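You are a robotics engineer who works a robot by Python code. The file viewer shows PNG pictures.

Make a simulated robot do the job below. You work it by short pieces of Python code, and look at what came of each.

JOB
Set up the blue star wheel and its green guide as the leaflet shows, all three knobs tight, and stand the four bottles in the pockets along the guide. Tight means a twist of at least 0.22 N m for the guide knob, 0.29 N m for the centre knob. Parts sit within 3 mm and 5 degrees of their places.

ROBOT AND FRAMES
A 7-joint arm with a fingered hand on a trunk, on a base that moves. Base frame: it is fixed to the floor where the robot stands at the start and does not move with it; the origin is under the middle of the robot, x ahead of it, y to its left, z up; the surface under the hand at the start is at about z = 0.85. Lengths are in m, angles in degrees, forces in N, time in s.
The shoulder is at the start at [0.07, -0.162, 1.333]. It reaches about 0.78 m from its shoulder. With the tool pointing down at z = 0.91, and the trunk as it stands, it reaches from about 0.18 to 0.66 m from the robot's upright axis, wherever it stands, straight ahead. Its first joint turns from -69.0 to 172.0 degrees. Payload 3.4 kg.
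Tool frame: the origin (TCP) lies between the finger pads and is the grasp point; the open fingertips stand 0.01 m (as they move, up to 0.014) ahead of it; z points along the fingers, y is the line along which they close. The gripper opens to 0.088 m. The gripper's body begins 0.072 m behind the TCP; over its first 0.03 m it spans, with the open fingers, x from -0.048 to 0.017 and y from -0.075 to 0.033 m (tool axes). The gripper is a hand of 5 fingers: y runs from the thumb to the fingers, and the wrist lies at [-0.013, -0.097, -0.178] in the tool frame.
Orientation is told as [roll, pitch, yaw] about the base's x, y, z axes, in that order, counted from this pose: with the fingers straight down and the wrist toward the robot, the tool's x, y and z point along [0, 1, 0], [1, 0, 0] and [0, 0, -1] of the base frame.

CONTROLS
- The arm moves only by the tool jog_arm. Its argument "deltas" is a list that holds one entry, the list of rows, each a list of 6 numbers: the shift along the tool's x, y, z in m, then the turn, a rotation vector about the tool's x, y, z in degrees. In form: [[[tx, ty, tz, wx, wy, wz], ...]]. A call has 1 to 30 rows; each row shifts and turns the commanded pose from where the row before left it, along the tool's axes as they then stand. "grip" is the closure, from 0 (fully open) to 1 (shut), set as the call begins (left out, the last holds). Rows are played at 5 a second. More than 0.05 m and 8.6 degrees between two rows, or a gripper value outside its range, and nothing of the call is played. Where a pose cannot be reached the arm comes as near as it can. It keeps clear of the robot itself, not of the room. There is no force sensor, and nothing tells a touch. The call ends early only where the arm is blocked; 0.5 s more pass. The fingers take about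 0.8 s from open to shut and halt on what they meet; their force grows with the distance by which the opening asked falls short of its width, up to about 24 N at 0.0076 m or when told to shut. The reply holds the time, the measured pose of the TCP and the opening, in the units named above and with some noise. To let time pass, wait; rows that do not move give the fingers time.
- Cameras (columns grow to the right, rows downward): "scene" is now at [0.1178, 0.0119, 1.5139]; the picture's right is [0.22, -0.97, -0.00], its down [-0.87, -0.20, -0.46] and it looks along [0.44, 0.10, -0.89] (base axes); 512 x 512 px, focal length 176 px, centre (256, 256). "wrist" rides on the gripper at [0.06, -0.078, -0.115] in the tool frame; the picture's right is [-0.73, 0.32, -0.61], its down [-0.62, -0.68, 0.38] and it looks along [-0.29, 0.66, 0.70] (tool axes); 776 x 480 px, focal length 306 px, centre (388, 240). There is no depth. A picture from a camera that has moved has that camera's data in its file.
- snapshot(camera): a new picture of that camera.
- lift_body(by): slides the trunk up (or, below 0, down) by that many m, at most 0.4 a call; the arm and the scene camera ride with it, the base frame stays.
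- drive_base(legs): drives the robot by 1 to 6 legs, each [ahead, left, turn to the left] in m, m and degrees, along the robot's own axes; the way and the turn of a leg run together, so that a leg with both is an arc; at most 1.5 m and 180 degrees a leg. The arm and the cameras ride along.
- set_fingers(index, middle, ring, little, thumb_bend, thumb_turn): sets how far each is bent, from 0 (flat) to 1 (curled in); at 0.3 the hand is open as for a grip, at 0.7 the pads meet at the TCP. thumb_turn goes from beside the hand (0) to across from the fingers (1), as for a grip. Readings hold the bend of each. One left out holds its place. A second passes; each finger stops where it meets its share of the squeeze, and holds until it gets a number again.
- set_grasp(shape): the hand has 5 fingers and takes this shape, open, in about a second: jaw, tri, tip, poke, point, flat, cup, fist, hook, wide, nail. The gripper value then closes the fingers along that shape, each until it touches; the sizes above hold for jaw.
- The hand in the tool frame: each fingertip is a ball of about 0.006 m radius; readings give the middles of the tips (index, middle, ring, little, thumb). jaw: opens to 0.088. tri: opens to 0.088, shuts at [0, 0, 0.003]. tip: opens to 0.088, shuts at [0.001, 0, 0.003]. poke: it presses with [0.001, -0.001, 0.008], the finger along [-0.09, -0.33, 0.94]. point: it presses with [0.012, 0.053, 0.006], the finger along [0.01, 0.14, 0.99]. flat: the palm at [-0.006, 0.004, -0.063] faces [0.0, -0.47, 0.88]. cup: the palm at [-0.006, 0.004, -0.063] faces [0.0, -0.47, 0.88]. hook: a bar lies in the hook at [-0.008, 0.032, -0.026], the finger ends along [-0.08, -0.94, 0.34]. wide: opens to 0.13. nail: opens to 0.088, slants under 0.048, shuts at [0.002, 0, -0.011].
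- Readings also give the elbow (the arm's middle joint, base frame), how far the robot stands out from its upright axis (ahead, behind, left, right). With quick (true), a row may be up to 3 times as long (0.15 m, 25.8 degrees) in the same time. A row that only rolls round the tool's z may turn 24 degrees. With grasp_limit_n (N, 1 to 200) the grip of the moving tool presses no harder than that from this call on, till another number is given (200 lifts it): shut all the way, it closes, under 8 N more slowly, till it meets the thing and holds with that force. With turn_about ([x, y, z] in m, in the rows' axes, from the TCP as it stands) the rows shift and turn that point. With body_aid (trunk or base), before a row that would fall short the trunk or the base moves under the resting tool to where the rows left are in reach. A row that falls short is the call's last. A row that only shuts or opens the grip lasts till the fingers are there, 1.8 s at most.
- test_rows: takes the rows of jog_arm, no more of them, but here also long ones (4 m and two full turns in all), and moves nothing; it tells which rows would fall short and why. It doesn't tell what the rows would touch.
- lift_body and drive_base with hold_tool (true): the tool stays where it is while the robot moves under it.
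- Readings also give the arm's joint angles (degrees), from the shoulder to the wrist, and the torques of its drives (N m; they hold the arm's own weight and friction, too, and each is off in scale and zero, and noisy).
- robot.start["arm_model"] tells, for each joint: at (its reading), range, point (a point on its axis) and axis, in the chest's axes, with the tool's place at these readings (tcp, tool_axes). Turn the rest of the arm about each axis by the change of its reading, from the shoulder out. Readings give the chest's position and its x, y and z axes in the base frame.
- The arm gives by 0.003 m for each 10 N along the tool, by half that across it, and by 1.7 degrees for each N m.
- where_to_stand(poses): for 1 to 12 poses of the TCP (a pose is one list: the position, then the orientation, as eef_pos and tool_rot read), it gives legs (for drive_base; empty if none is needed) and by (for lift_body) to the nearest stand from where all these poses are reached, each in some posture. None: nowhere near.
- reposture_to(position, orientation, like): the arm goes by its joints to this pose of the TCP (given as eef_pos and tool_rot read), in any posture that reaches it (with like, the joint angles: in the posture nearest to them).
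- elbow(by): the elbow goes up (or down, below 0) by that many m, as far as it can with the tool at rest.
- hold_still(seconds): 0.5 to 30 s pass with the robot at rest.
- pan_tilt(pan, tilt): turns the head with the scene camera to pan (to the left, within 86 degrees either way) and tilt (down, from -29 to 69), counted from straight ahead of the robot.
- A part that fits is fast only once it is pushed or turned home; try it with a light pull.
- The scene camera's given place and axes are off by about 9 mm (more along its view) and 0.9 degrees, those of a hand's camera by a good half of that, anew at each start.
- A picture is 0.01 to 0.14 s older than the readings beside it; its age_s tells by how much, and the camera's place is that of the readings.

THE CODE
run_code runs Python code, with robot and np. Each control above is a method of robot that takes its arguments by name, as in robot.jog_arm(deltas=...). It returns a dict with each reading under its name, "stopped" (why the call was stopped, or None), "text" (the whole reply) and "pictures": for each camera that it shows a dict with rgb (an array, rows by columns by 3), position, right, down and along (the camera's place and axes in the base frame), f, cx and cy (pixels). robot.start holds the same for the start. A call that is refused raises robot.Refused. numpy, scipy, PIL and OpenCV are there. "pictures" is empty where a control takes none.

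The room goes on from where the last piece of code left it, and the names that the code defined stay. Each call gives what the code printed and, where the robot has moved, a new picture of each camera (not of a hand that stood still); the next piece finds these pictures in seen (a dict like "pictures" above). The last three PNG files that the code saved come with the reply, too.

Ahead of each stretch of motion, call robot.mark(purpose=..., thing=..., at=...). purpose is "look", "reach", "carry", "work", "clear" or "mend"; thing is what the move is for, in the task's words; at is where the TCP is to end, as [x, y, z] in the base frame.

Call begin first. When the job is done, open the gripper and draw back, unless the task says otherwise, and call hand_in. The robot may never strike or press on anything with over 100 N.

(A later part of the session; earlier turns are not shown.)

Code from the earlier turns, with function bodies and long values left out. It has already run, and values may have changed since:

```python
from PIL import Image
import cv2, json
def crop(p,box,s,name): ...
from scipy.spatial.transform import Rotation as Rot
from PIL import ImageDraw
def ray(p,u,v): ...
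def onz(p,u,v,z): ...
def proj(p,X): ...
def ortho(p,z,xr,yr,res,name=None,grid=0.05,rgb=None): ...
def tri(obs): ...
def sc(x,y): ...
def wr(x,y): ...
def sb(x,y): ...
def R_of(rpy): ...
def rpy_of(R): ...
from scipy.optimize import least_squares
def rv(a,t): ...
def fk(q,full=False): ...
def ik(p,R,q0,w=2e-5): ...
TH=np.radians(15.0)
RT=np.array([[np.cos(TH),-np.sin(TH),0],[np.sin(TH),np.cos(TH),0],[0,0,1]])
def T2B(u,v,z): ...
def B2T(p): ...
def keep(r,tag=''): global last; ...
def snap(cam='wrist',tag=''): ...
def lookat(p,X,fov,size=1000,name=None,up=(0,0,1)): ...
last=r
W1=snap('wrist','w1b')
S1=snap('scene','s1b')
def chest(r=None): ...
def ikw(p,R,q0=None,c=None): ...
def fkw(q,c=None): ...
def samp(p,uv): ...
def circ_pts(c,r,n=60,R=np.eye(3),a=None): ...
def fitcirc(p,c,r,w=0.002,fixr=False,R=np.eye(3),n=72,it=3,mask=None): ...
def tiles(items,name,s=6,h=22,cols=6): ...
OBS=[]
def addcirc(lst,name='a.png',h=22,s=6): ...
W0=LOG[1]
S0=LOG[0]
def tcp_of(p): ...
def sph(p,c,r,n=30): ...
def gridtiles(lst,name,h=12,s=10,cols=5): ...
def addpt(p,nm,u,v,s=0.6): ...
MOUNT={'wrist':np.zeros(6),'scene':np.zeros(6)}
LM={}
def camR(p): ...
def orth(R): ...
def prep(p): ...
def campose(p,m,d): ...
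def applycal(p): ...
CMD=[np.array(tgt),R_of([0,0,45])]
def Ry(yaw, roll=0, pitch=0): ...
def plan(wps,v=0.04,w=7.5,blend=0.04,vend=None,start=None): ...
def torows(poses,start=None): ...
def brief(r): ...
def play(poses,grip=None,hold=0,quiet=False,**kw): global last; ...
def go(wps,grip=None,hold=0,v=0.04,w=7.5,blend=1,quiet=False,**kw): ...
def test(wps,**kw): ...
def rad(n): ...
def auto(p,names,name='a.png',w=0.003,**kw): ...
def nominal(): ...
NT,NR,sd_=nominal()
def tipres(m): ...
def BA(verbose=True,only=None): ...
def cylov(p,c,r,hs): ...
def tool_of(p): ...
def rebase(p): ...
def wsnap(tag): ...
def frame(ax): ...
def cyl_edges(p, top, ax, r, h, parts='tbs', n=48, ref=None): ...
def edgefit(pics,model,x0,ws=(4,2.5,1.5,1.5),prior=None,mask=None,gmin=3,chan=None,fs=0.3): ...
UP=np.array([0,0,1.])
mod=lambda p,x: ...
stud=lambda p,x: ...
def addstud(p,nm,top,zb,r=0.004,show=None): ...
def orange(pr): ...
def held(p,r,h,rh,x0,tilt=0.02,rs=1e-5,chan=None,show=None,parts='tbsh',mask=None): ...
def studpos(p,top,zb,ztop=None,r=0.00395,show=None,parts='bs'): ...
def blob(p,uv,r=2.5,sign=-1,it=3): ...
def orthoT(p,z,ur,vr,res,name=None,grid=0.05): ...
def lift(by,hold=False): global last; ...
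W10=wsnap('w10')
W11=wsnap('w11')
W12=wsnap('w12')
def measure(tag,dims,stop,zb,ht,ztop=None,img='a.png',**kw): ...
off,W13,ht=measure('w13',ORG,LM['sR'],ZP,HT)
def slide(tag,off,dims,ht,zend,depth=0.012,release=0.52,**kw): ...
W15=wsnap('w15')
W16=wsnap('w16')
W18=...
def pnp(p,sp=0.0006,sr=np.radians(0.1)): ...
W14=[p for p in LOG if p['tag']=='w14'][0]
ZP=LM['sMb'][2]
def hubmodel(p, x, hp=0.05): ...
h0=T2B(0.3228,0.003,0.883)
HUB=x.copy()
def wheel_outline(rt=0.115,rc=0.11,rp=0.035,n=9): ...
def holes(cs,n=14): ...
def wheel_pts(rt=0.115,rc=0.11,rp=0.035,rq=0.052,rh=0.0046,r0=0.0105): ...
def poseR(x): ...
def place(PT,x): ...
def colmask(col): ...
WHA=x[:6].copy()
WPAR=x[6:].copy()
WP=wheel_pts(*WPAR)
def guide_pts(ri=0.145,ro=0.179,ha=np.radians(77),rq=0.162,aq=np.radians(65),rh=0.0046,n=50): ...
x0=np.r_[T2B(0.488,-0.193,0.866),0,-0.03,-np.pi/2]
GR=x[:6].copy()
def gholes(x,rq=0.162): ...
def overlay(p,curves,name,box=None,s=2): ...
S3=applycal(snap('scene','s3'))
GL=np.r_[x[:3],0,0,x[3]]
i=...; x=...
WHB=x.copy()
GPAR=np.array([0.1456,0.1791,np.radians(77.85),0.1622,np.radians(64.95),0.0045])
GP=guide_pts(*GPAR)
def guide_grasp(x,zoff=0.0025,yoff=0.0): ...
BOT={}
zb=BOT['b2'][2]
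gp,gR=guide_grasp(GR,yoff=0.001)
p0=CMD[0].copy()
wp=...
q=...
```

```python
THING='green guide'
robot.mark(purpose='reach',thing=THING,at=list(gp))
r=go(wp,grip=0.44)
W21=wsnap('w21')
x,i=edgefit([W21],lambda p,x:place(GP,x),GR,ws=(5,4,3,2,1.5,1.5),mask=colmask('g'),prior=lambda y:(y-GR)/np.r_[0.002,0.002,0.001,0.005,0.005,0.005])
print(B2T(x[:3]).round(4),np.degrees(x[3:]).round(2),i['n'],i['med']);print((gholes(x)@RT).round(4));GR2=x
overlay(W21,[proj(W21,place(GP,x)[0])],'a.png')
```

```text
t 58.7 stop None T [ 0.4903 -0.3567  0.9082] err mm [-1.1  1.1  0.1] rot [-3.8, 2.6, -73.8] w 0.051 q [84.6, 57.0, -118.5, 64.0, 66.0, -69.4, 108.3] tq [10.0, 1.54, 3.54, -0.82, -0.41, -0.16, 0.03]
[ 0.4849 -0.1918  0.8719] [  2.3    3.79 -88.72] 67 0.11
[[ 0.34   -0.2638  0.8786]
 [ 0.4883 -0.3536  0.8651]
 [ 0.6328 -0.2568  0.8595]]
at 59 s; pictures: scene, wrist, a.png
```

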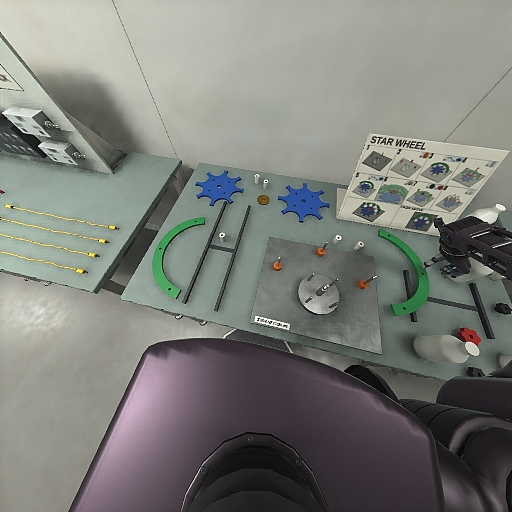

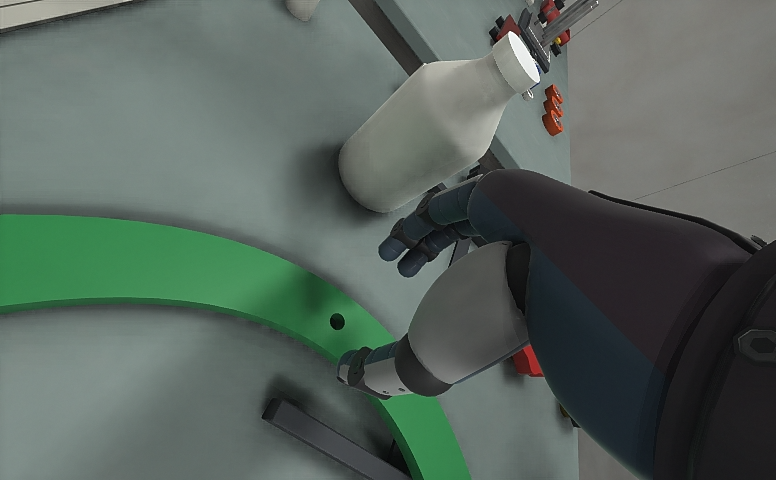

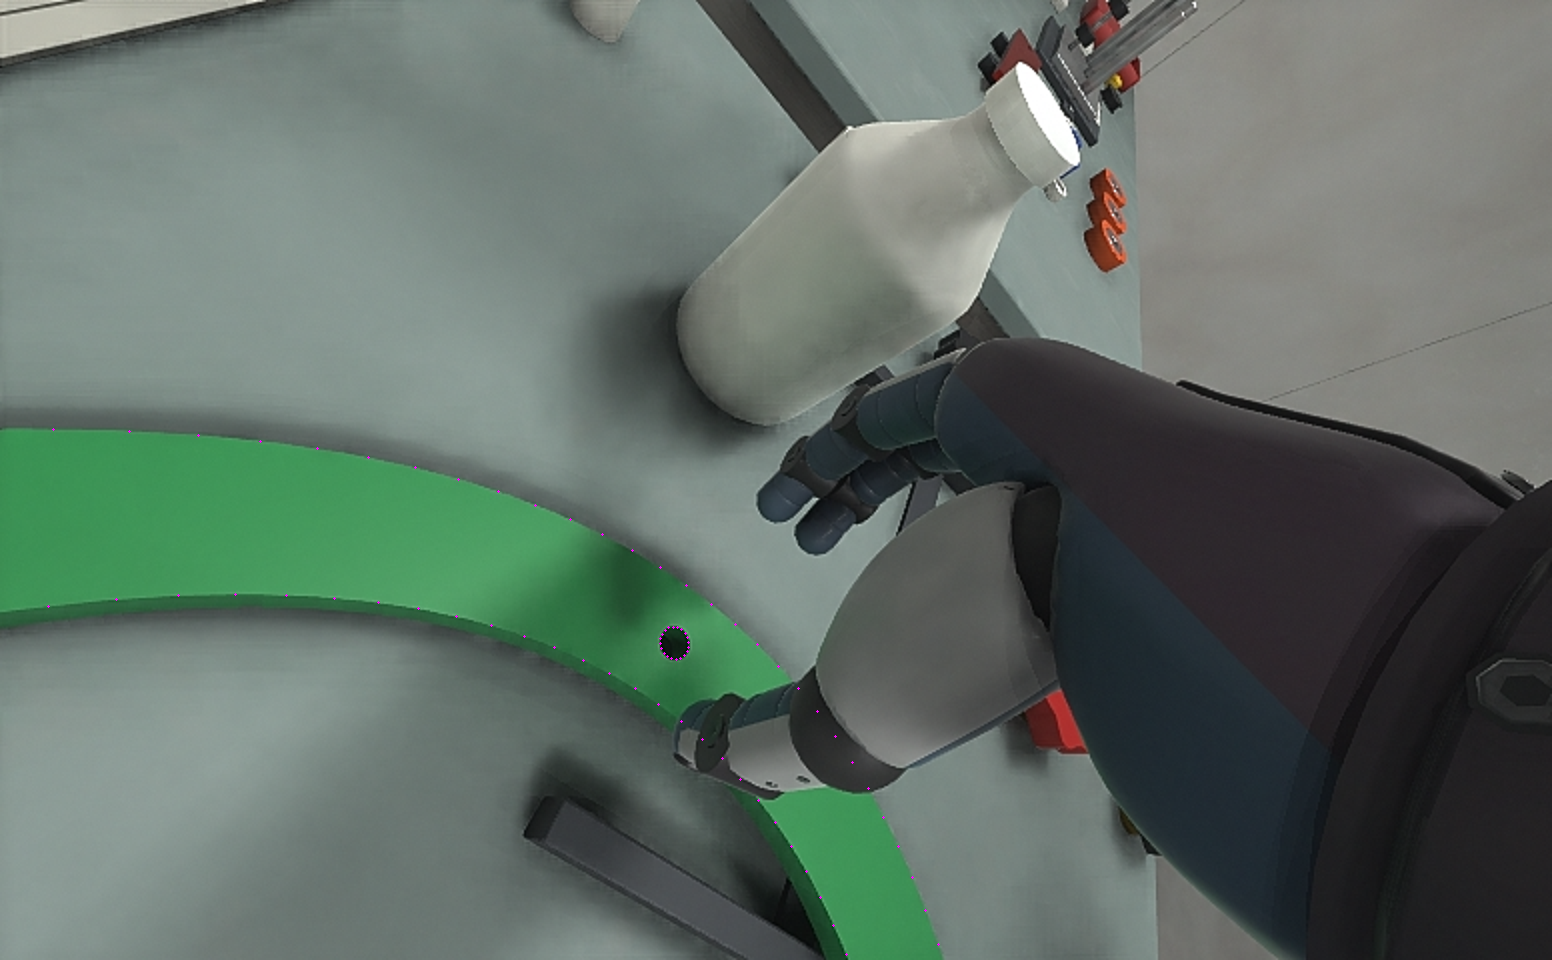

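```python
gp,gR=guide_grasp((GR+GR2)/2,zoff=0.003,yoff=0.001)
r=go([(gp,gR)],v=0.02)
r=play([],grip=1.0,hold=1,grasp_limit_n=200);print(r['fingertips'])
GPd=guide_pts(*GPAR,n=160)
def x_from(c,R):
    M=RT.T@R;z=M[:,2];rvv=np.cross([0,0,1],z);s=np.linalg.norm(rvv);rvv=rvv/(s+1e-12)*np.arctan2(s,z[2])
    Z=Rot.from_rotvec(rvv).as_matrix().T@M
    return np.r_[c,rvv[0],rvv[1],np.arctan2(Z[1,0],Z[0,0])]
def intool(p,x):
    t,R=tool_of(p);return R.T@(x[:3]-t),R.T@poseR(x[3:6])
def fromtool(t,R,h): return x_from(t+R@h[0],R@h[1])
def fitguide(ps,x0,ws=(6,4,3,2,1.5,1.5),img='a.png',sig=(0.005,0.005,0.005,0.05,0.05,0.05)):
    x,i=edgefit(ps,lambda p,x:place(GPd,x),x0,ws=ws,mask=gmask,prior=lambda y:(y-x0)/np.array(sig))
    print('guide',B2T(x[:3]).round(4),np.degrees(x[3:]).round(2),i['n'],i['med'],'sd',(i['sd'][:3]*1e3).round(2),np.degrees(i['sd'][3:]).round(2));print((gholes(x,0.1622)@RT).round(4).tolist())
    if img: overlay(ps[0],[d[0][d[2]] for d in i['dat'][:1]],img)
    return x
def handmask(p,col):
    # pixels of the arm that border the part are dark or grey; keep away from them
    return None
gmask=colmask('g')
W22=wsnap('w22');x=fitguide([W22],GR2)
h=intool(W22,x);print(h[0]+h[1]@[0.1622,0,0],np.degrees(Rot.from_matrix(h[1]@np.array([[0,1,0],[1,0,0],[0,0,-1]])).as_rotvec()))
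```

```text
t 59.9 stop None T [ 0.4882 -0.3545  0.8634] err mm [-0.1  0.8  1. ] rot [-3.8, 2.6, -73.8] w 0.051 q [77.2, 53.2, -117.4, 57.7, 66.2, -64.2, 109.7] tq [9.51, 1.9, 2.95, -1.21, -0.46, -0.08, 0.07]
t 61.6 stop None T [ 0.4879 -0.3549  0.8632] err mm [-0.4  0.5  0.8] rot [-3.6, 2.7, -73.8] w 0.024 q [77.1, 53.2, -117.5, 57.7, 66.1, -64.2, 109.8] tq [9.8, 1.77, 3.17, -1.38, -0.4, -0.19, 0.0]
[[0.0083, 0.0175, 0.0029], [-0.0085, 0.0177, 0.0028], [-0.0219, -0.006, -0.0499], [-0.0299, -0.0076, -0.0542], [0.0007, -0.0206, 0.0023]]
guide [ 0.4846 -0.1913  0.8724] [  2.32   3.63 -88.63] 155 0.1 sd [0.09 0.07 0.25] [0.09 0.05 0.05]
[[0.3395, -0.2637, 0.8787], [0.4882, -0.3534, 0.8656], [0.6327, -0.2562, 0.8604]]
[ 0.00003655 -0.00118875 -0.00278976] [-0.26404181  0.10907327 -0.12495802]
at 62 s; pictures: scene, wrist, a.png
```

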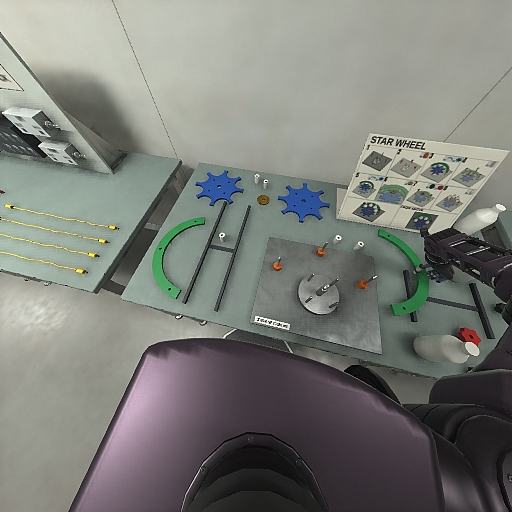

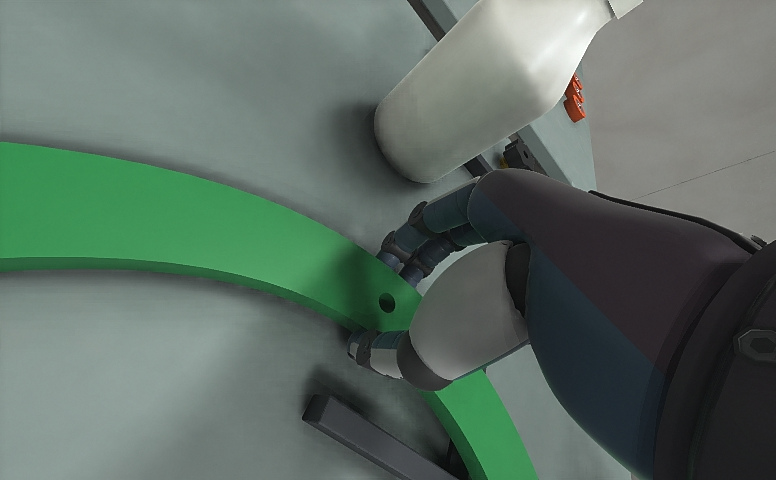

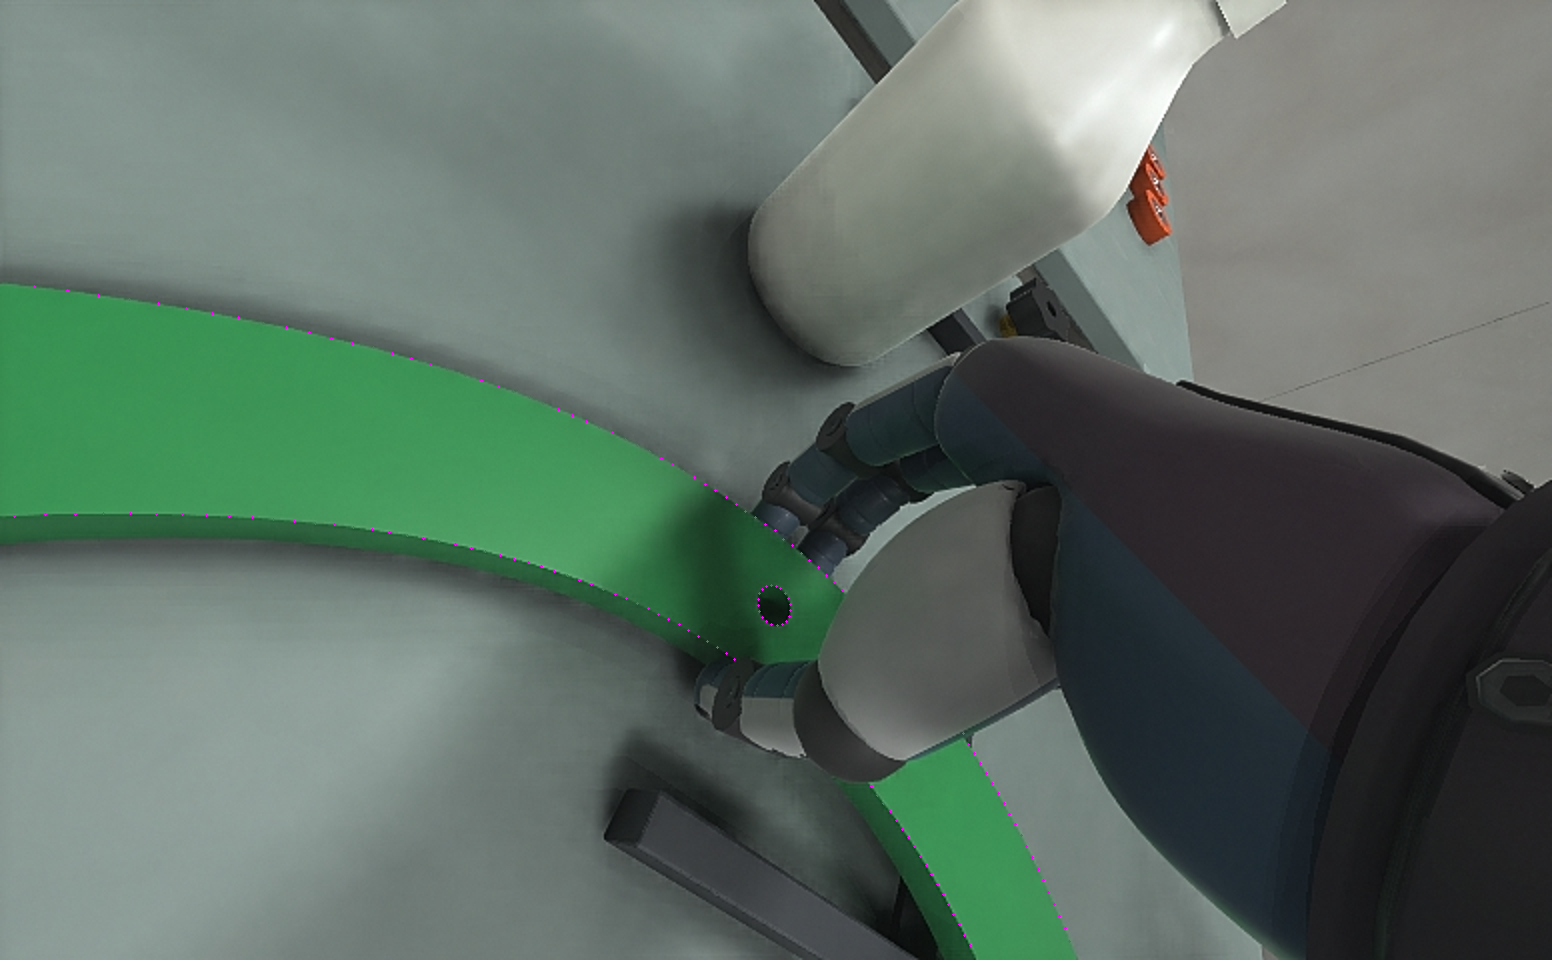

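```python
robot.mark(purpose='carry',thing=THING,at=list(T2B(0.484,0.005,0.89)))
r=go([(CMD[0]+[0,0,0.025],None)],v=0.008)
def showh(p,x):
    h=intool(p,x);print('in tool',((h[0]+h[1]@[0.1622,0,0])*1e3).round(1),np.degrees(Rot.from_matrix(h[1]@np.array([[0,1,0],[1,0,0],[0,0,-1]])).as_rotvec()).round(2));return h
W23=wsnap('w23');x=fitguide([W23],fromtool(*tool_of(W23),h),ws=(9,6,4,3,2,1.5,1.5));h=showh(W23,x)
```

```text
t 63.0 stop None T [ 0.4892 -0.3557  0.888 ] err mm [ 0.9 -0.4  0.6] rot [-3.9, 2.5, -73.8] w 0.0229 q [80.8, 55.9, -116.8, 62.2, 65.0, -67.8, 109.4] tq [10.28, 1.88, 3.72, -1.19, -0.38, -0.16, -0.01]
guide [ 0.4839 -0.1918  0.894 ] [  1.03   4.73 -88.24] 151 0.1 sd [0.09 0.08 0.24] [0.09 0.05 0.04]
[[0.3395, -0.2651, 0.9046], [0.4887, -0.3539, 0.8906], [0.6323, -0.2558, 0.8805]]
in tool [-0.2 -1.5 -2.5] [-1.36 -0.88 -0.44]
at 63 s; pictures: scene, wrist, a.png
```

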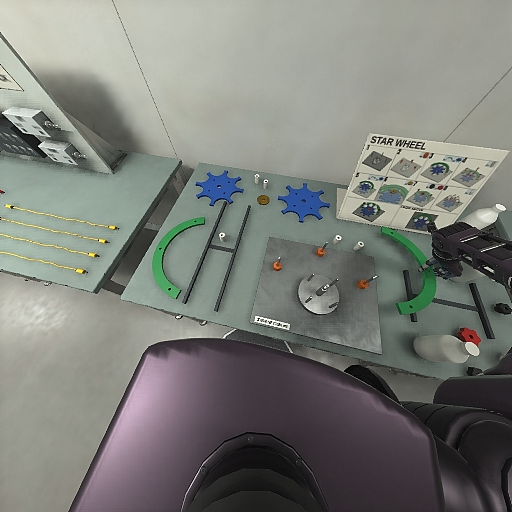

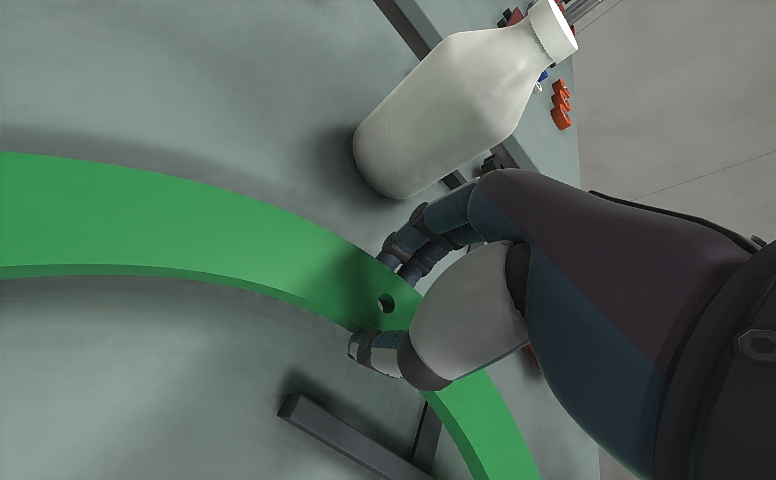

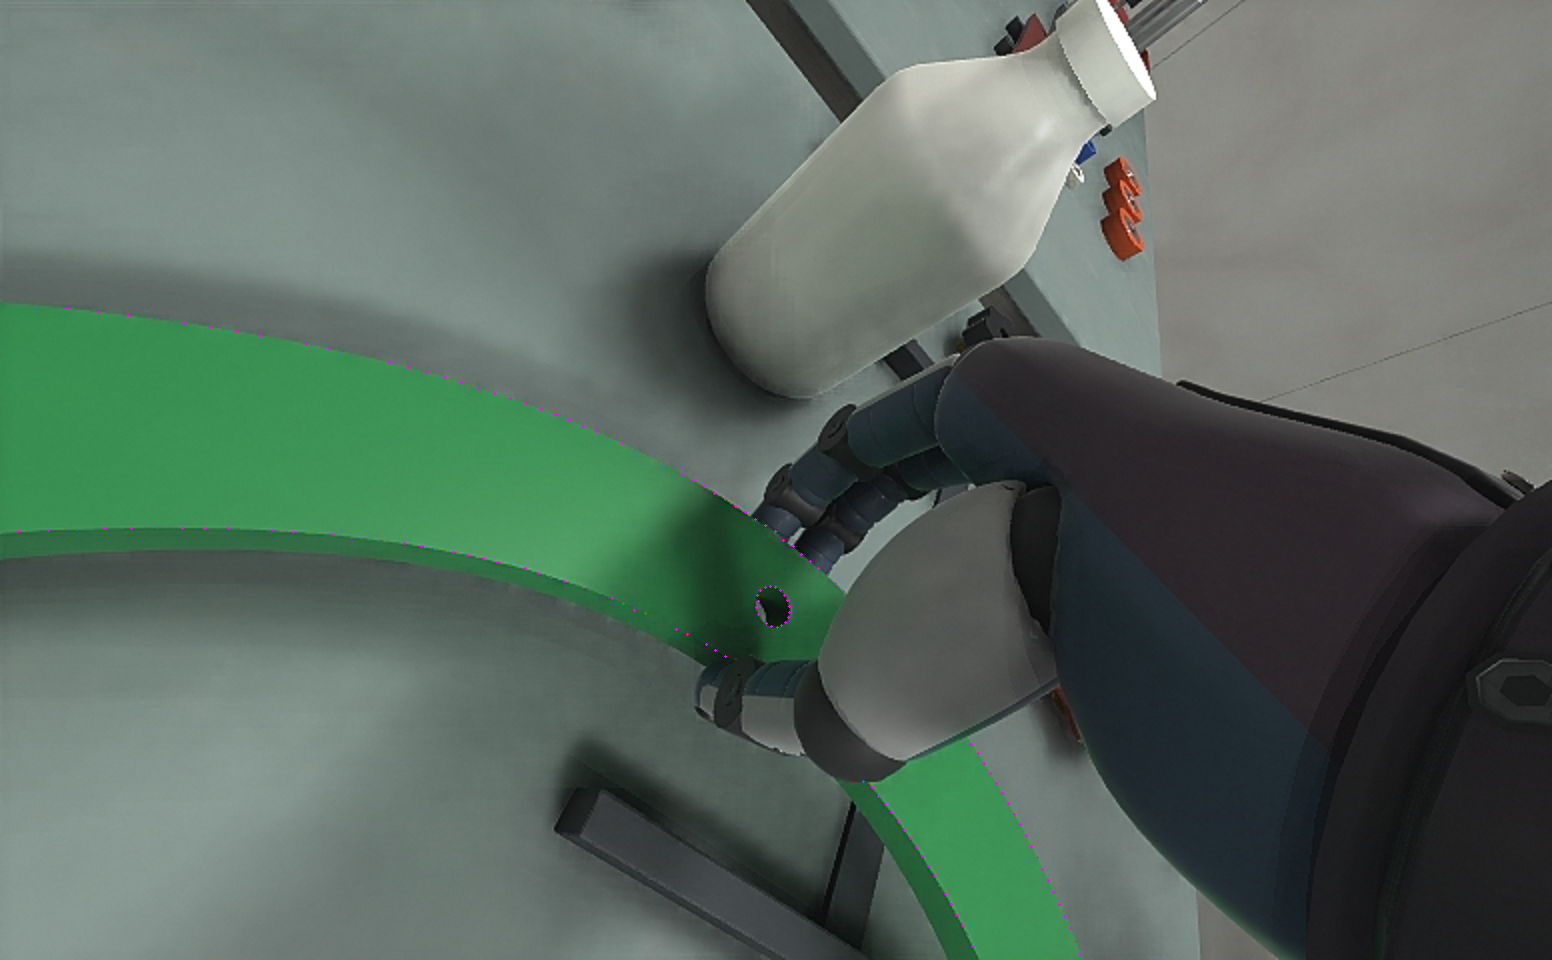

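```python
def stud_pose(z):
    S=np.array([LM[n+'b'][:2] for n in('sR','sM','sL')])
    f=lambda y:(gholes(np.r_[y[:2],z,0,0,y[2]],0.1622)[:,:2]-S).ravel()
    s=least_squares(f,np.r_[HUB[:2],0.01],x_scale=1e-3);return np.r_[s.x[:2],z,0,0,s.x[2]],s.fun
GT,e=stud_pose(0.985);print(B2T(GT[:3]),np.degrees(GT[5]),e*1e3)
def tool_for(x,h):
    R=poseR(x[3:6])@h[1].T;return x[:3]-R@h[0],R
tp,tR=tool_for(GT,h);print(B2T(tp),rpy_of(tR))
wp=[(np.r_[CMD[0][:2],0.95]+T2B(0,0.005,0),None,0.025),(T2B(0.488,-0.30,1.015),Ry(-75)),(np.r_[tp[:2],1.015]+T2B(0,-0.02,0),tR),(tp,tR,0.015)]
test(wp,v=0.03,w=5.5)
mn=1
for p_,R_ in plan(wp,0.03,5.5):
    P=place(GP,fromtool(p_,R_,h))[0]
    for b in BOT.values():
        m=P[:,2]-0.01<0.99
        if m.any(): mn=min(mn,np.linalg.norm(P[m,:2]-b[:2],axis=1).min()-0.034)
print('bottle clearance',mn)
r=go(wp,v=0.03,w=5.5)
W24=wsnap('w24');S4=applycal(snap('scene','s4'))
x=fitguide([W24],fromtool(*tool_of(W24),h),ws=(9,6,4,3,2,1.5,1.5));h=showh(W24,x)
overlay(S4,[proj(S4,place(GP,x)[0])],'b.png',(250,215,420,330),8)
```

```text
[0.32228048 0.00201496 0.985     ] 0.9642817759540624 [-0.0170747  -0.21460012  0.25421191 -0.05528906 -0.23713724  0.26988917]
[0.48588105 0.00502043 0.98244523] [ 0.87670934  1.36028186 15.53109706]
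every row is in reach
fingertips at the last pose, as now bent (base frame): [[0.483, 0.143, 0.98], [0.487, 0.129, 0.981], [0.47, 0.109, 1.037], [0.472, 0.099, 1.041], [0.447, 0.125, 0.982]]
bottle clearance 0.062157493231189354
t 68.1 stop None T [0.486  0.0046 0.9838] err mm [ 0.2 -0.5  1.4] rot [1.0, 1.3, 15.7] w 0.0225 q [97.0, 49.6, -118.4, 120.8, 42.8, -60.5, 88.9] tq [9.77, -0.35, 5.33, 0.62, -0.51, 0.07, 0.07]
guide [0.322  0.003  0.9852] [ 0.98 -0.3   0.66] 152 0.1 sd [0.07 0.09 0.25] [0.05 0.09 0.04]
[[0.3923, -0.1431, 0.9831], [0.4842, 0.0049, 0.9861], [0.3889, 0.1507, 0.9881]]
in tool [-0.5 -1.5 -2.2] [-1.64 -0.07 -0.02]
at 68 s; pictures: scene, wrist, a.png, b.png
```

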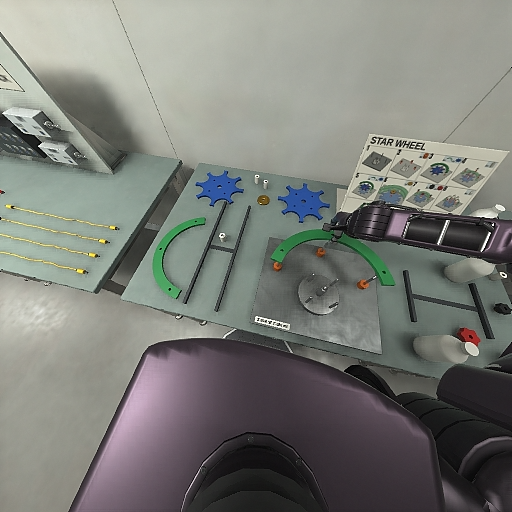

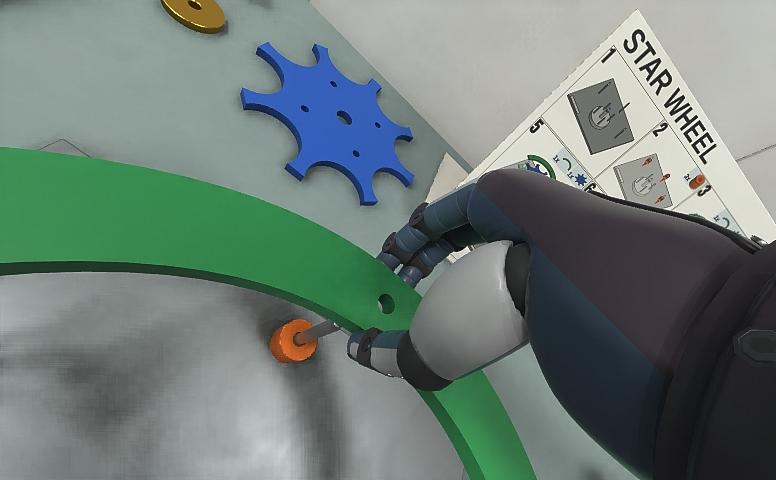

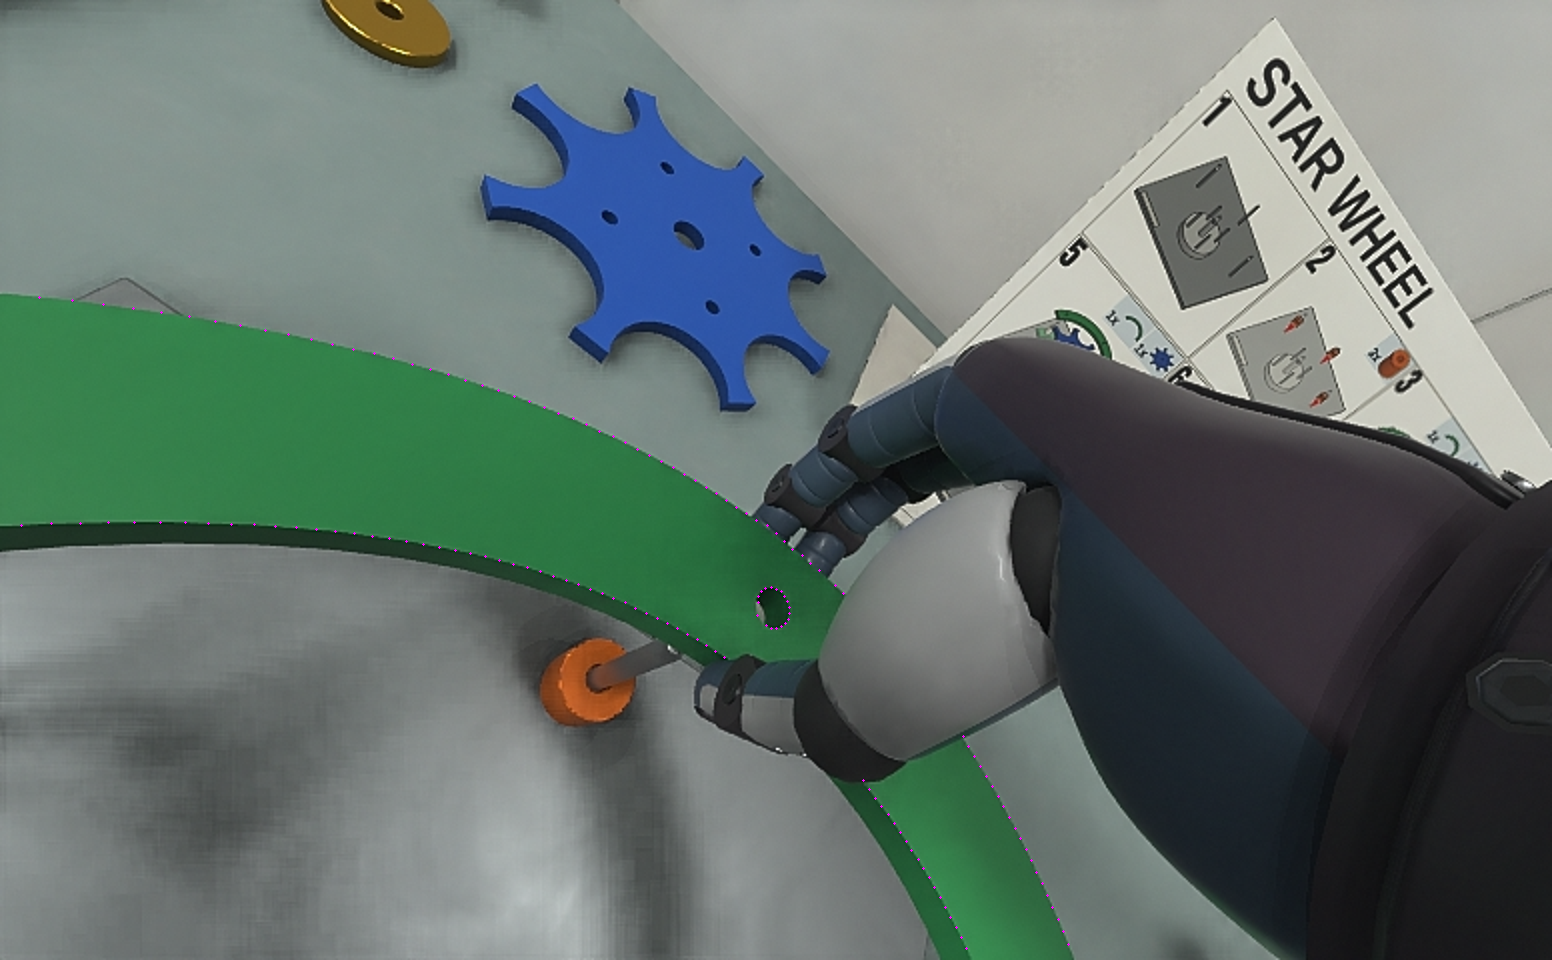

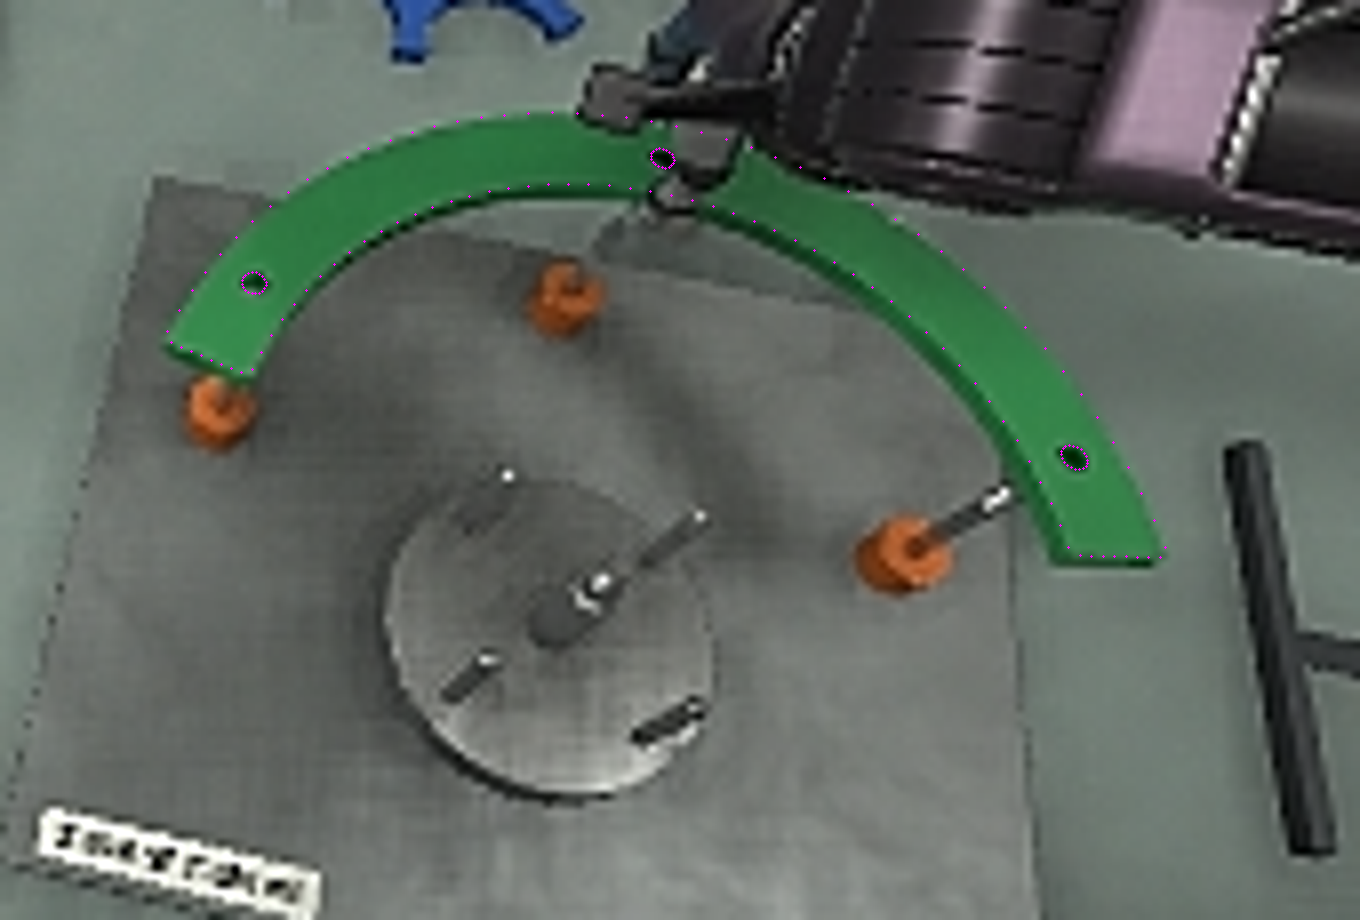

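```python
def register(p,statics,sp=0.0007,sr=np.radians(0.12),ws=(3,2,1.5),mask=None,img=None):
    prep(p);p['d']=np.zeros(6);applycal(p);piv=np.array(p['eef_pos']) if p['cam']=='wrist' else p['position'].copy()
    P=np.vstack([s(p)[0] for s in statics]);T=np.vstack([s(p)[1] for s in statics])
    def m(p_,d):
        Rd=Rot.from_rotvec(d[3:]).as_matrix();return (P-d[:3]-piv)@Rd+piv,T@Rd
    d,i=edgefit(p,m,np.zeros(6),ws=ws,prior=lambda d:np.r_[d[:3]/sp,d[3:]/sr]*2,mask=mask)
    p['d']=d;applycal(p);print(p['tag'],'reg',(B2T(d[:3])*1e3).round(2),np.degrees(B2T(d[3:])).round(2),i['n'],i['med'])
    if img: overlay(p,[proj(p,P)],img)
def st_stud(n,z0,z1,parts='s',r=0.0039): return lambda p:cyl_edges(p,np.r_[LM[n][:2],z1],UP,r,z1-z0,parts,n=90)
st_whA=lambda p:place(WP,WHA)
register(W24,[st_whA,st_stud('sMb',0.888,0.93)])
x=fitguide([W24],x,ws=(3,2,1.5,1.5),img=None);h=showh(W24,x)
print('hole - stud mm',((gholes(x,0.1622)-np.array([LM[n+'b'] for n in('sR','sM','sL')]))@RT*1e3).round(1).tolist())
# second opinion from the scene camera
def st_cyl(c,r,hh,parts): return lambda p:cyl_edges(p,c,UP,r,hh,parts,n=40)
st_or=[st_cyl(np.r_[LM[n][:2],ZP+0.0215],0.0137,0.021,'fb') for n in('sRb','sMb','sLb')]
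S4['d']=np.zeros(6)
st_hub=lambda p:cyl_edges(p,np.r_[GT[:2],0.8822],UP,0.0655,0.01,'t',n=80)
register(S4,st_or+[st_whA,lambda p:place(WP,WHB),st_hub],sp=0.002,sr=np.radians(0.2),ws=(1.5,1,1))
xs=fitguide([S4],x,ws=(1.5,1,1),img=None,sig=(0.005,0.005,0.0005,0.003,0.003,0.05))
crop(W24,(610,130,730,230),8,'b.png')
```

```text
w24 reg [ 0.98 -1.29  1.79] [ 0.01 -0.05  0.03] 258 0.1
guide [0.3229 0.0016 0.9869] [ 1.   -0.34  0.7 ] 152 0.09 sd [0.07 0.09 0.24] [0.05 0.09 0.04]
[[0.3934, -0.1445, 0.9848], [0.4851, 0.0036, 0.9879], [0.3898, 0.1494, 0.9899]]
in tool [-1.7 -0.6 -4.1] [-1.68 -0.06 -0.06]
hole - stud mm [[-0.1, -0.9, 123.6], [0.9, -1.3, 126.8], [1.2, -0.4, 128.8]]
s4 reg [ 1.25 -0.28  2.72] [-0.03  0.15  0.05] 529 0.1
guide [0.3224 0.0021 0.9859] [ 1.03 -0.23  0.79] 346 0.1 sd [0.47 0.24 0.72] [0.2  0.16 0.13]
[[0.3931, -0.1439, 0.9836], [0.4846, 0.0043, 0.9866], [0.3891, 0.1499, 0.9889]]
at 68 s; pictures: b.png
```

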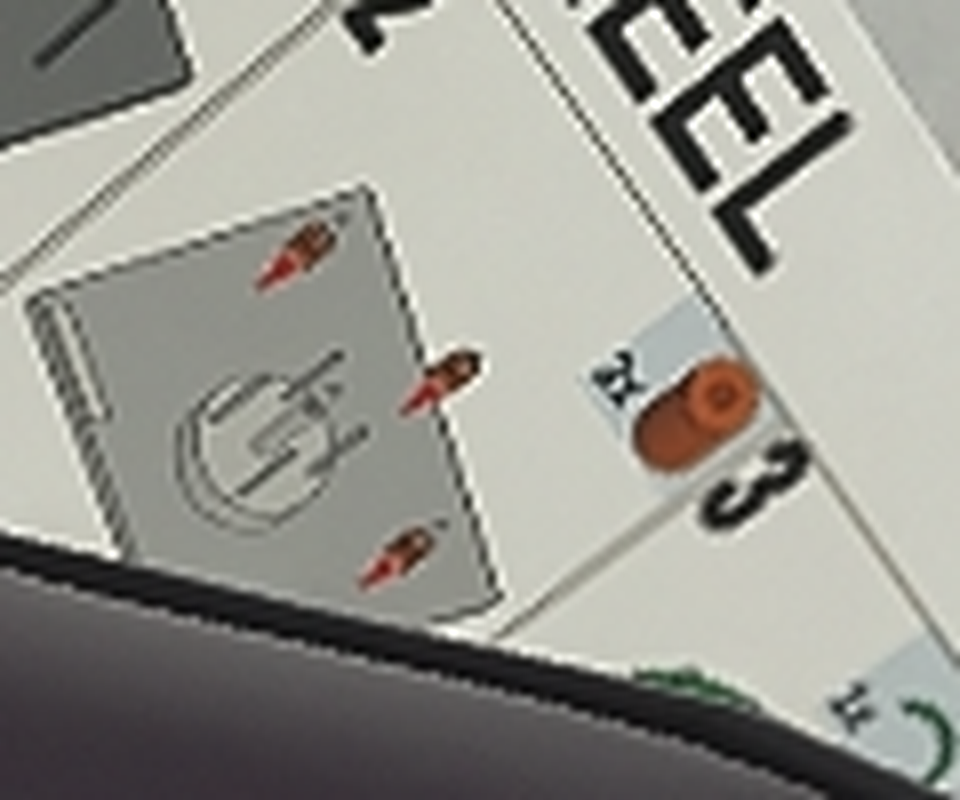

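```python
def tool_true(p):
    Rc=np.c_[p['right'],p['down'],p['along']];m=MOUNT['wrist']
    R=Rc@(NR@Rot.from_rotvec(m[3:]).as_matrix()).T;return p['position']-R@(NT+NR@m[:3]),R
def intool(p,x):
    t,R=tool_true(p);return R.T@(x[:3]-t),R.T@poseR(x[3:6])
def corrected(x,xt,base=None):
    b=base or CMD;D=poseR(xt[3:6])@poseR(x[3:6]).T
    return xt[:3]+D@(b[0]-x[:3]),D@b[1]
h=showh(W24,x)
xm=(x+xs)/2
GT[2]=0.9680
tp,tR=corrected(xm,GT)
r=go([(tp,tR)],v=0.008)
def guide_check(tag,h,regs,z1=0.92,sregs=None):
    p=wsnap(tag);register(p,regs)
    x=fitguide([p],fromtool(*tool_true(p),h),ws=(6,4,3,2,1.5,1.5));h=showh(p,x)
    S=np.array([LM[n+'b'] for n in('sR','sM','sL')]);S[:,2]=[LM['sR'][2]+0.01,LM['sM'][2]+0.01,LM['sR'][2]+0.01]
    print('WRIST hole - stud mm',((gholes(x,0.1622)-S)@RT*1e3).round(1).tolist())
    s=applycal(snap('scene',tag+'s'));register(s,sregs,sp=0.002,sr=np.radians(0.2),ws=(1.5,1,1))
    xs=fitguide([s],x,ws=(1.5,1,1),img=None,sig=(0.005,0.005,0.0005,0.003,0.003,0.05))
    print('SCENE hole - stud mm',((gholes(xs,0.1622)-S)@RT*1e3).round(1).tolist())
    c=proj(s,np.r_[GT[:2],0.93]+T2B(0.06,0,0));overlay(s,[proj(s,place(GP,x)[0])],'b.png',(int(c[0]-85),int(c[1]-55),int(c[0]+85),int(c[1]+55)),8)
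    return p,x,xs,h
sregs=st_or+[st_whA,lambda p:place(WP,WHB),st_hub]
W25,x,xs,h=guide_check('w25',h,[st_whA,st_stud('sMb',0.888,0.92)],sregs=sregs)
```

```text
in tool [-0.5 -1.6 -2.2] [-1.63 -0.06 -0.03]
t 69.4 stop None T [0.4856 0.0065 0.9654] err mm [0.2 0.8 2.2] rot [0.1, 1.4, 15.7] w 0.0225 q [93.9, 48.3, -118.7, 119.4, 39.7, -60.7, 90.4] tq [9.77, -0.15, 5.09, 0.67, -0.42, 0.11, 0.0]
w25 reg [ 0.88 -0.69 -0.25] [0.02 0.04 0.02] 252 0.1
guide [0.3223 0.0034 0.9667] [ 0.32 -0.17  0.7 ] 154 0.1 sd [0.07 0.1  0.25] [0.05 0.09 0.05]
[[0.3928, -0.1427, 0.9661], [0.4845, 0.0053, 0.9672], [0.3892, 0.1511, 0.9677]]
in tool [-0.5 -1.6 -2.2] [-1.64  0.22 -0.02]
WRIST hole - stud mm [[-0.7, 0.8, 1.5], [0.3, 0.5, 16.2], [0.6, 1.4, 3.1]]
w25s reg [2.07 0.61 3.41] [-0.06  0.22  0.02] 529 0.1
guide [0.3221 0.004  0.9664] [ 0.31 -0.12  0.71] 354 0.1 sd [0.45 0.23 0.66] [0.19 0.17 0.13]
[[0.3926, -0.1421, 0.9657], [0.4843, 0.006, 0.9667], [0.3889, 0.1518, 0.9673]]
SCENE hole - stud mm [[-0.9, 1.5, 1.1], [0.0, 1.1, 15.7], [0.3, 2.0, 2.6]]
at 69 s; pictures: scene, wrist, a.png, b.png
```

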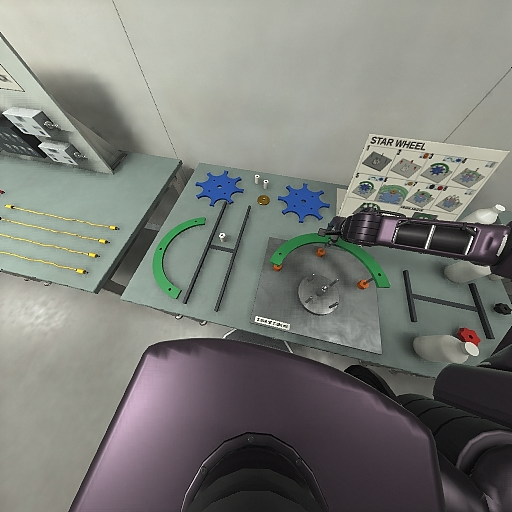

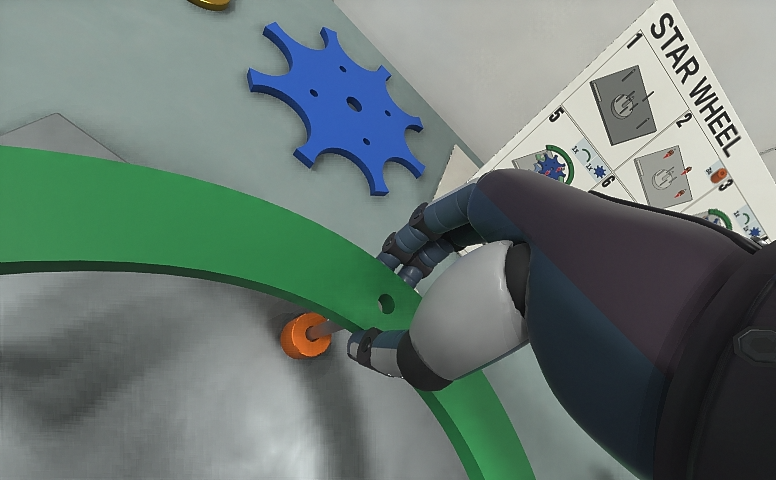

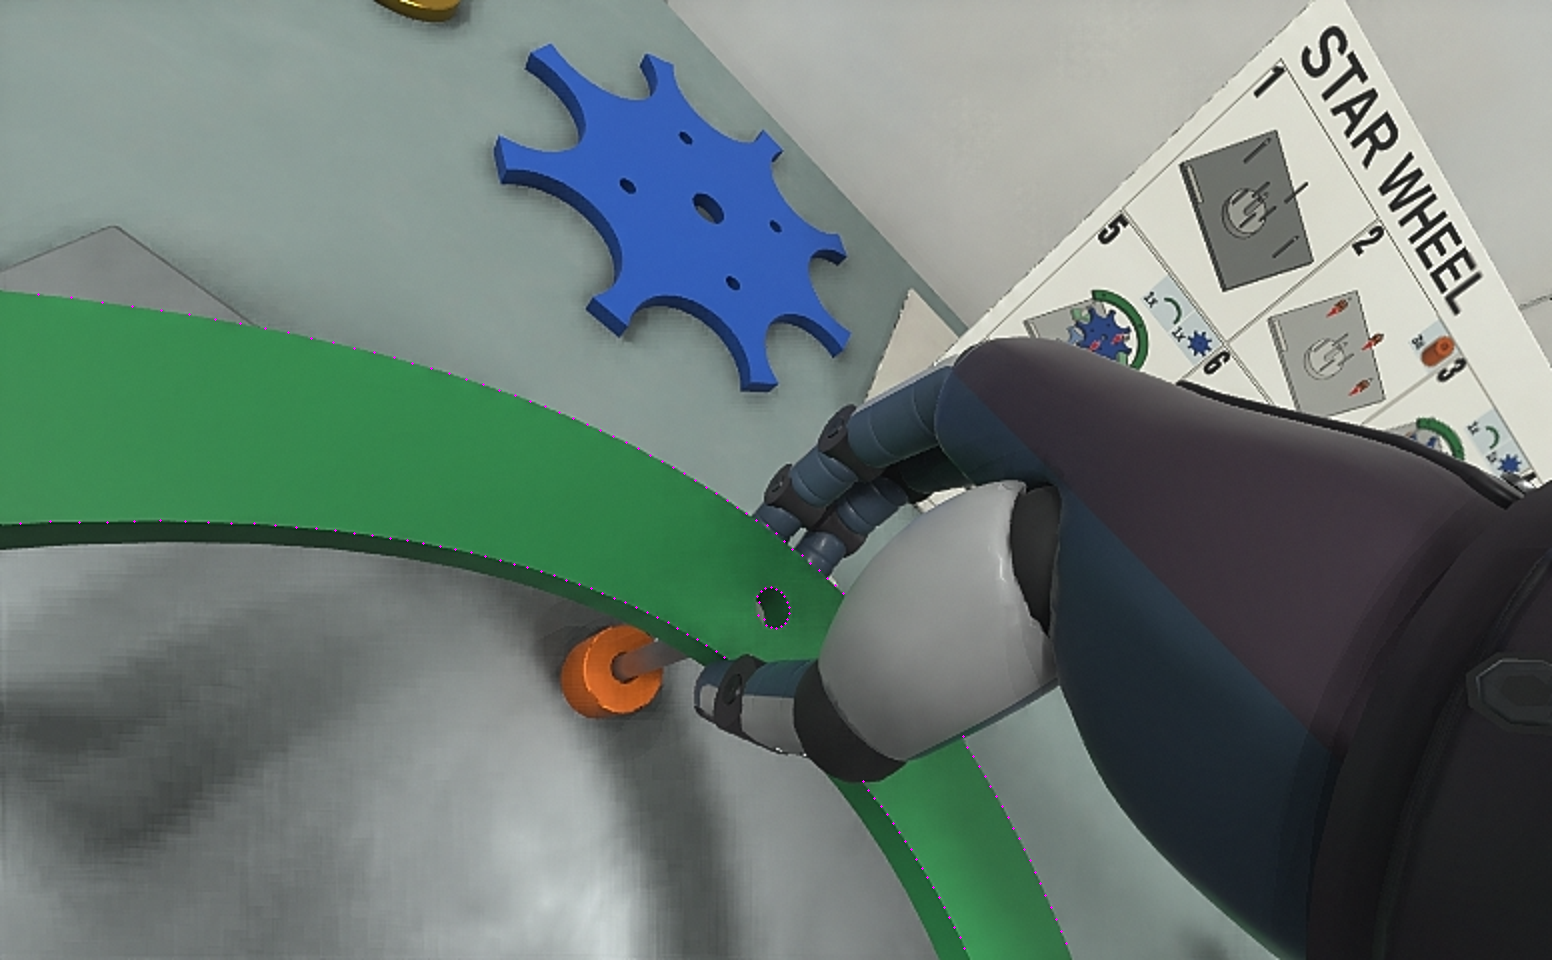

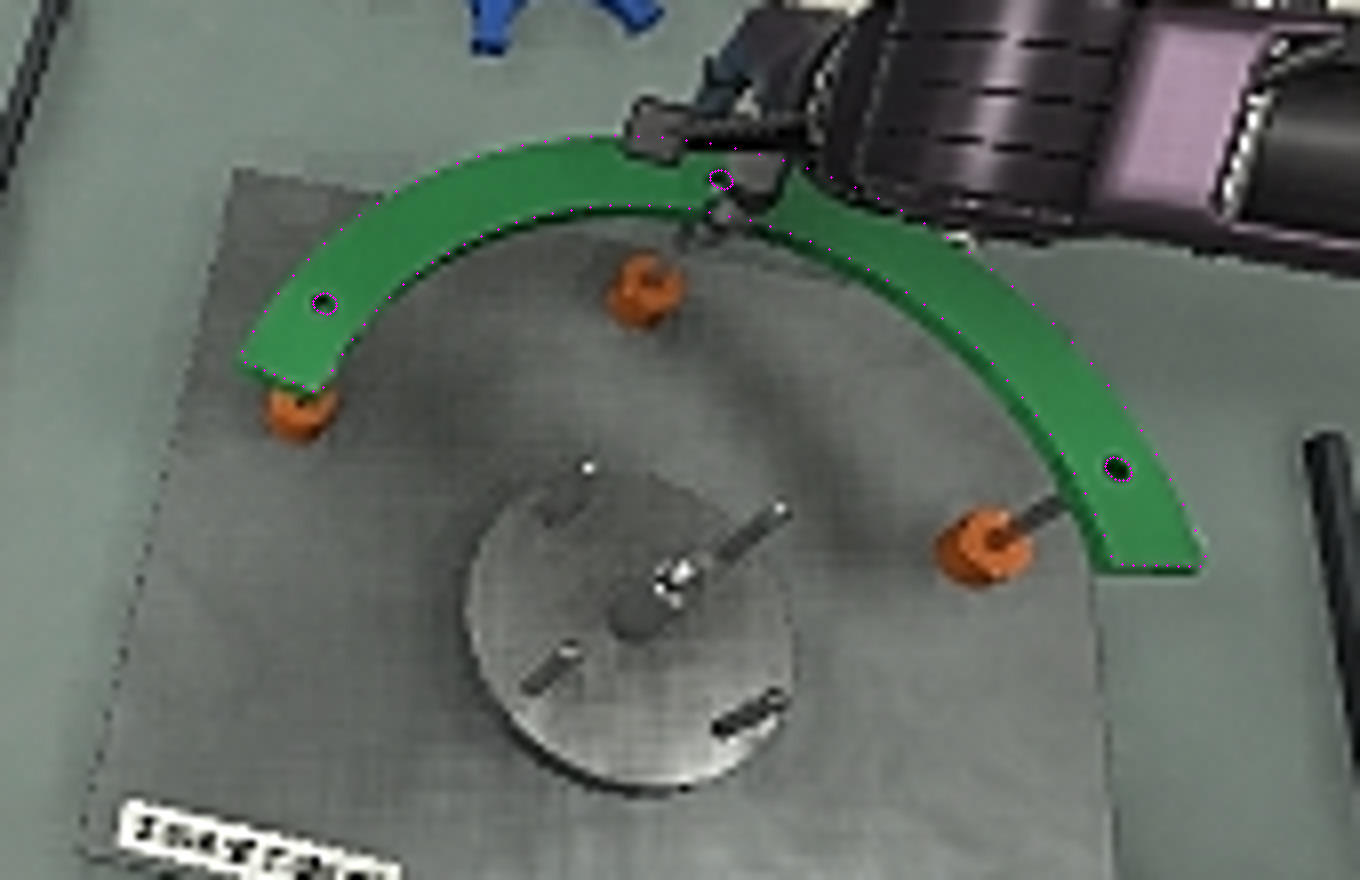

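```python
xm=(x+xs)/2;GT[2]=xm[2]
tp,tR=corrected(xm,GT)
r=go([(tp,tR,0.001),(tp-[0,0,0.008],tR,0.002)],v=0.002)
W26,x,xs,h=guide_check('w26',h,[st_whA,st_stud('sMb',0.888,0.915)],sregs=sregs)
```

```text
t 71.0 stop None T [0.4839 0.0055 0.9576] err mm [-1.6  0.8  2.9] rot [-0.4, 2.0, 16.1] w 0.0223 q [93.2, 47.6, -119.8, 118.1, 39.0, -59.7, 90.3] tq [9.51, 0.35, 4.6, 0.43, -0.34, 0.07, -0.04]
w26 reg [ 0.9  -0.33 -0.12] [-0.03 -0.    0.03] 245 0.1
guide [ 0.3231 -0.0028  0.9678] [-0.1   3.13  2.39] 154 0.1 sd [0.07 0.09 0.22] [0.04 0.08 0.04]
[[0.3977, -0.1468, 0.964], [0.4849, 0.0039, 0.959], [0.3855, 0.1469, 0.9642]]
in tool [-1.  -0.8 -2.3] [ 1.14  0.41 -1.26]
WRIST hole - stud mm [[4.2, -3.2, -0.6], [0.7, -0.9, 7.9], [-3.1, -2.9, -0.5]]
w26s reg [1.44 0.22 3.3 ] [-0.07  0.2   0.05] 532 0.1
guide [ 0.3224 -0.0028  0.9679] [-0.05  3.21  2.47] 355 0.1 sd [0.47 0.22 0.64] [0.17 0.17 0.13]
[[0.3972, -0.1466, 0.9639], [0.4842, 0.0042, 0.9589], [0.3846, 0.147, 0.9643]]
SCENE hole - stud mm [[3.7, -3.1, -0.8], [-0.0, -0.7, 7.8], [-4.1, -2.8, -0.3]]
at 71 s; pictures: scene, wrist, a.png, b.png
```

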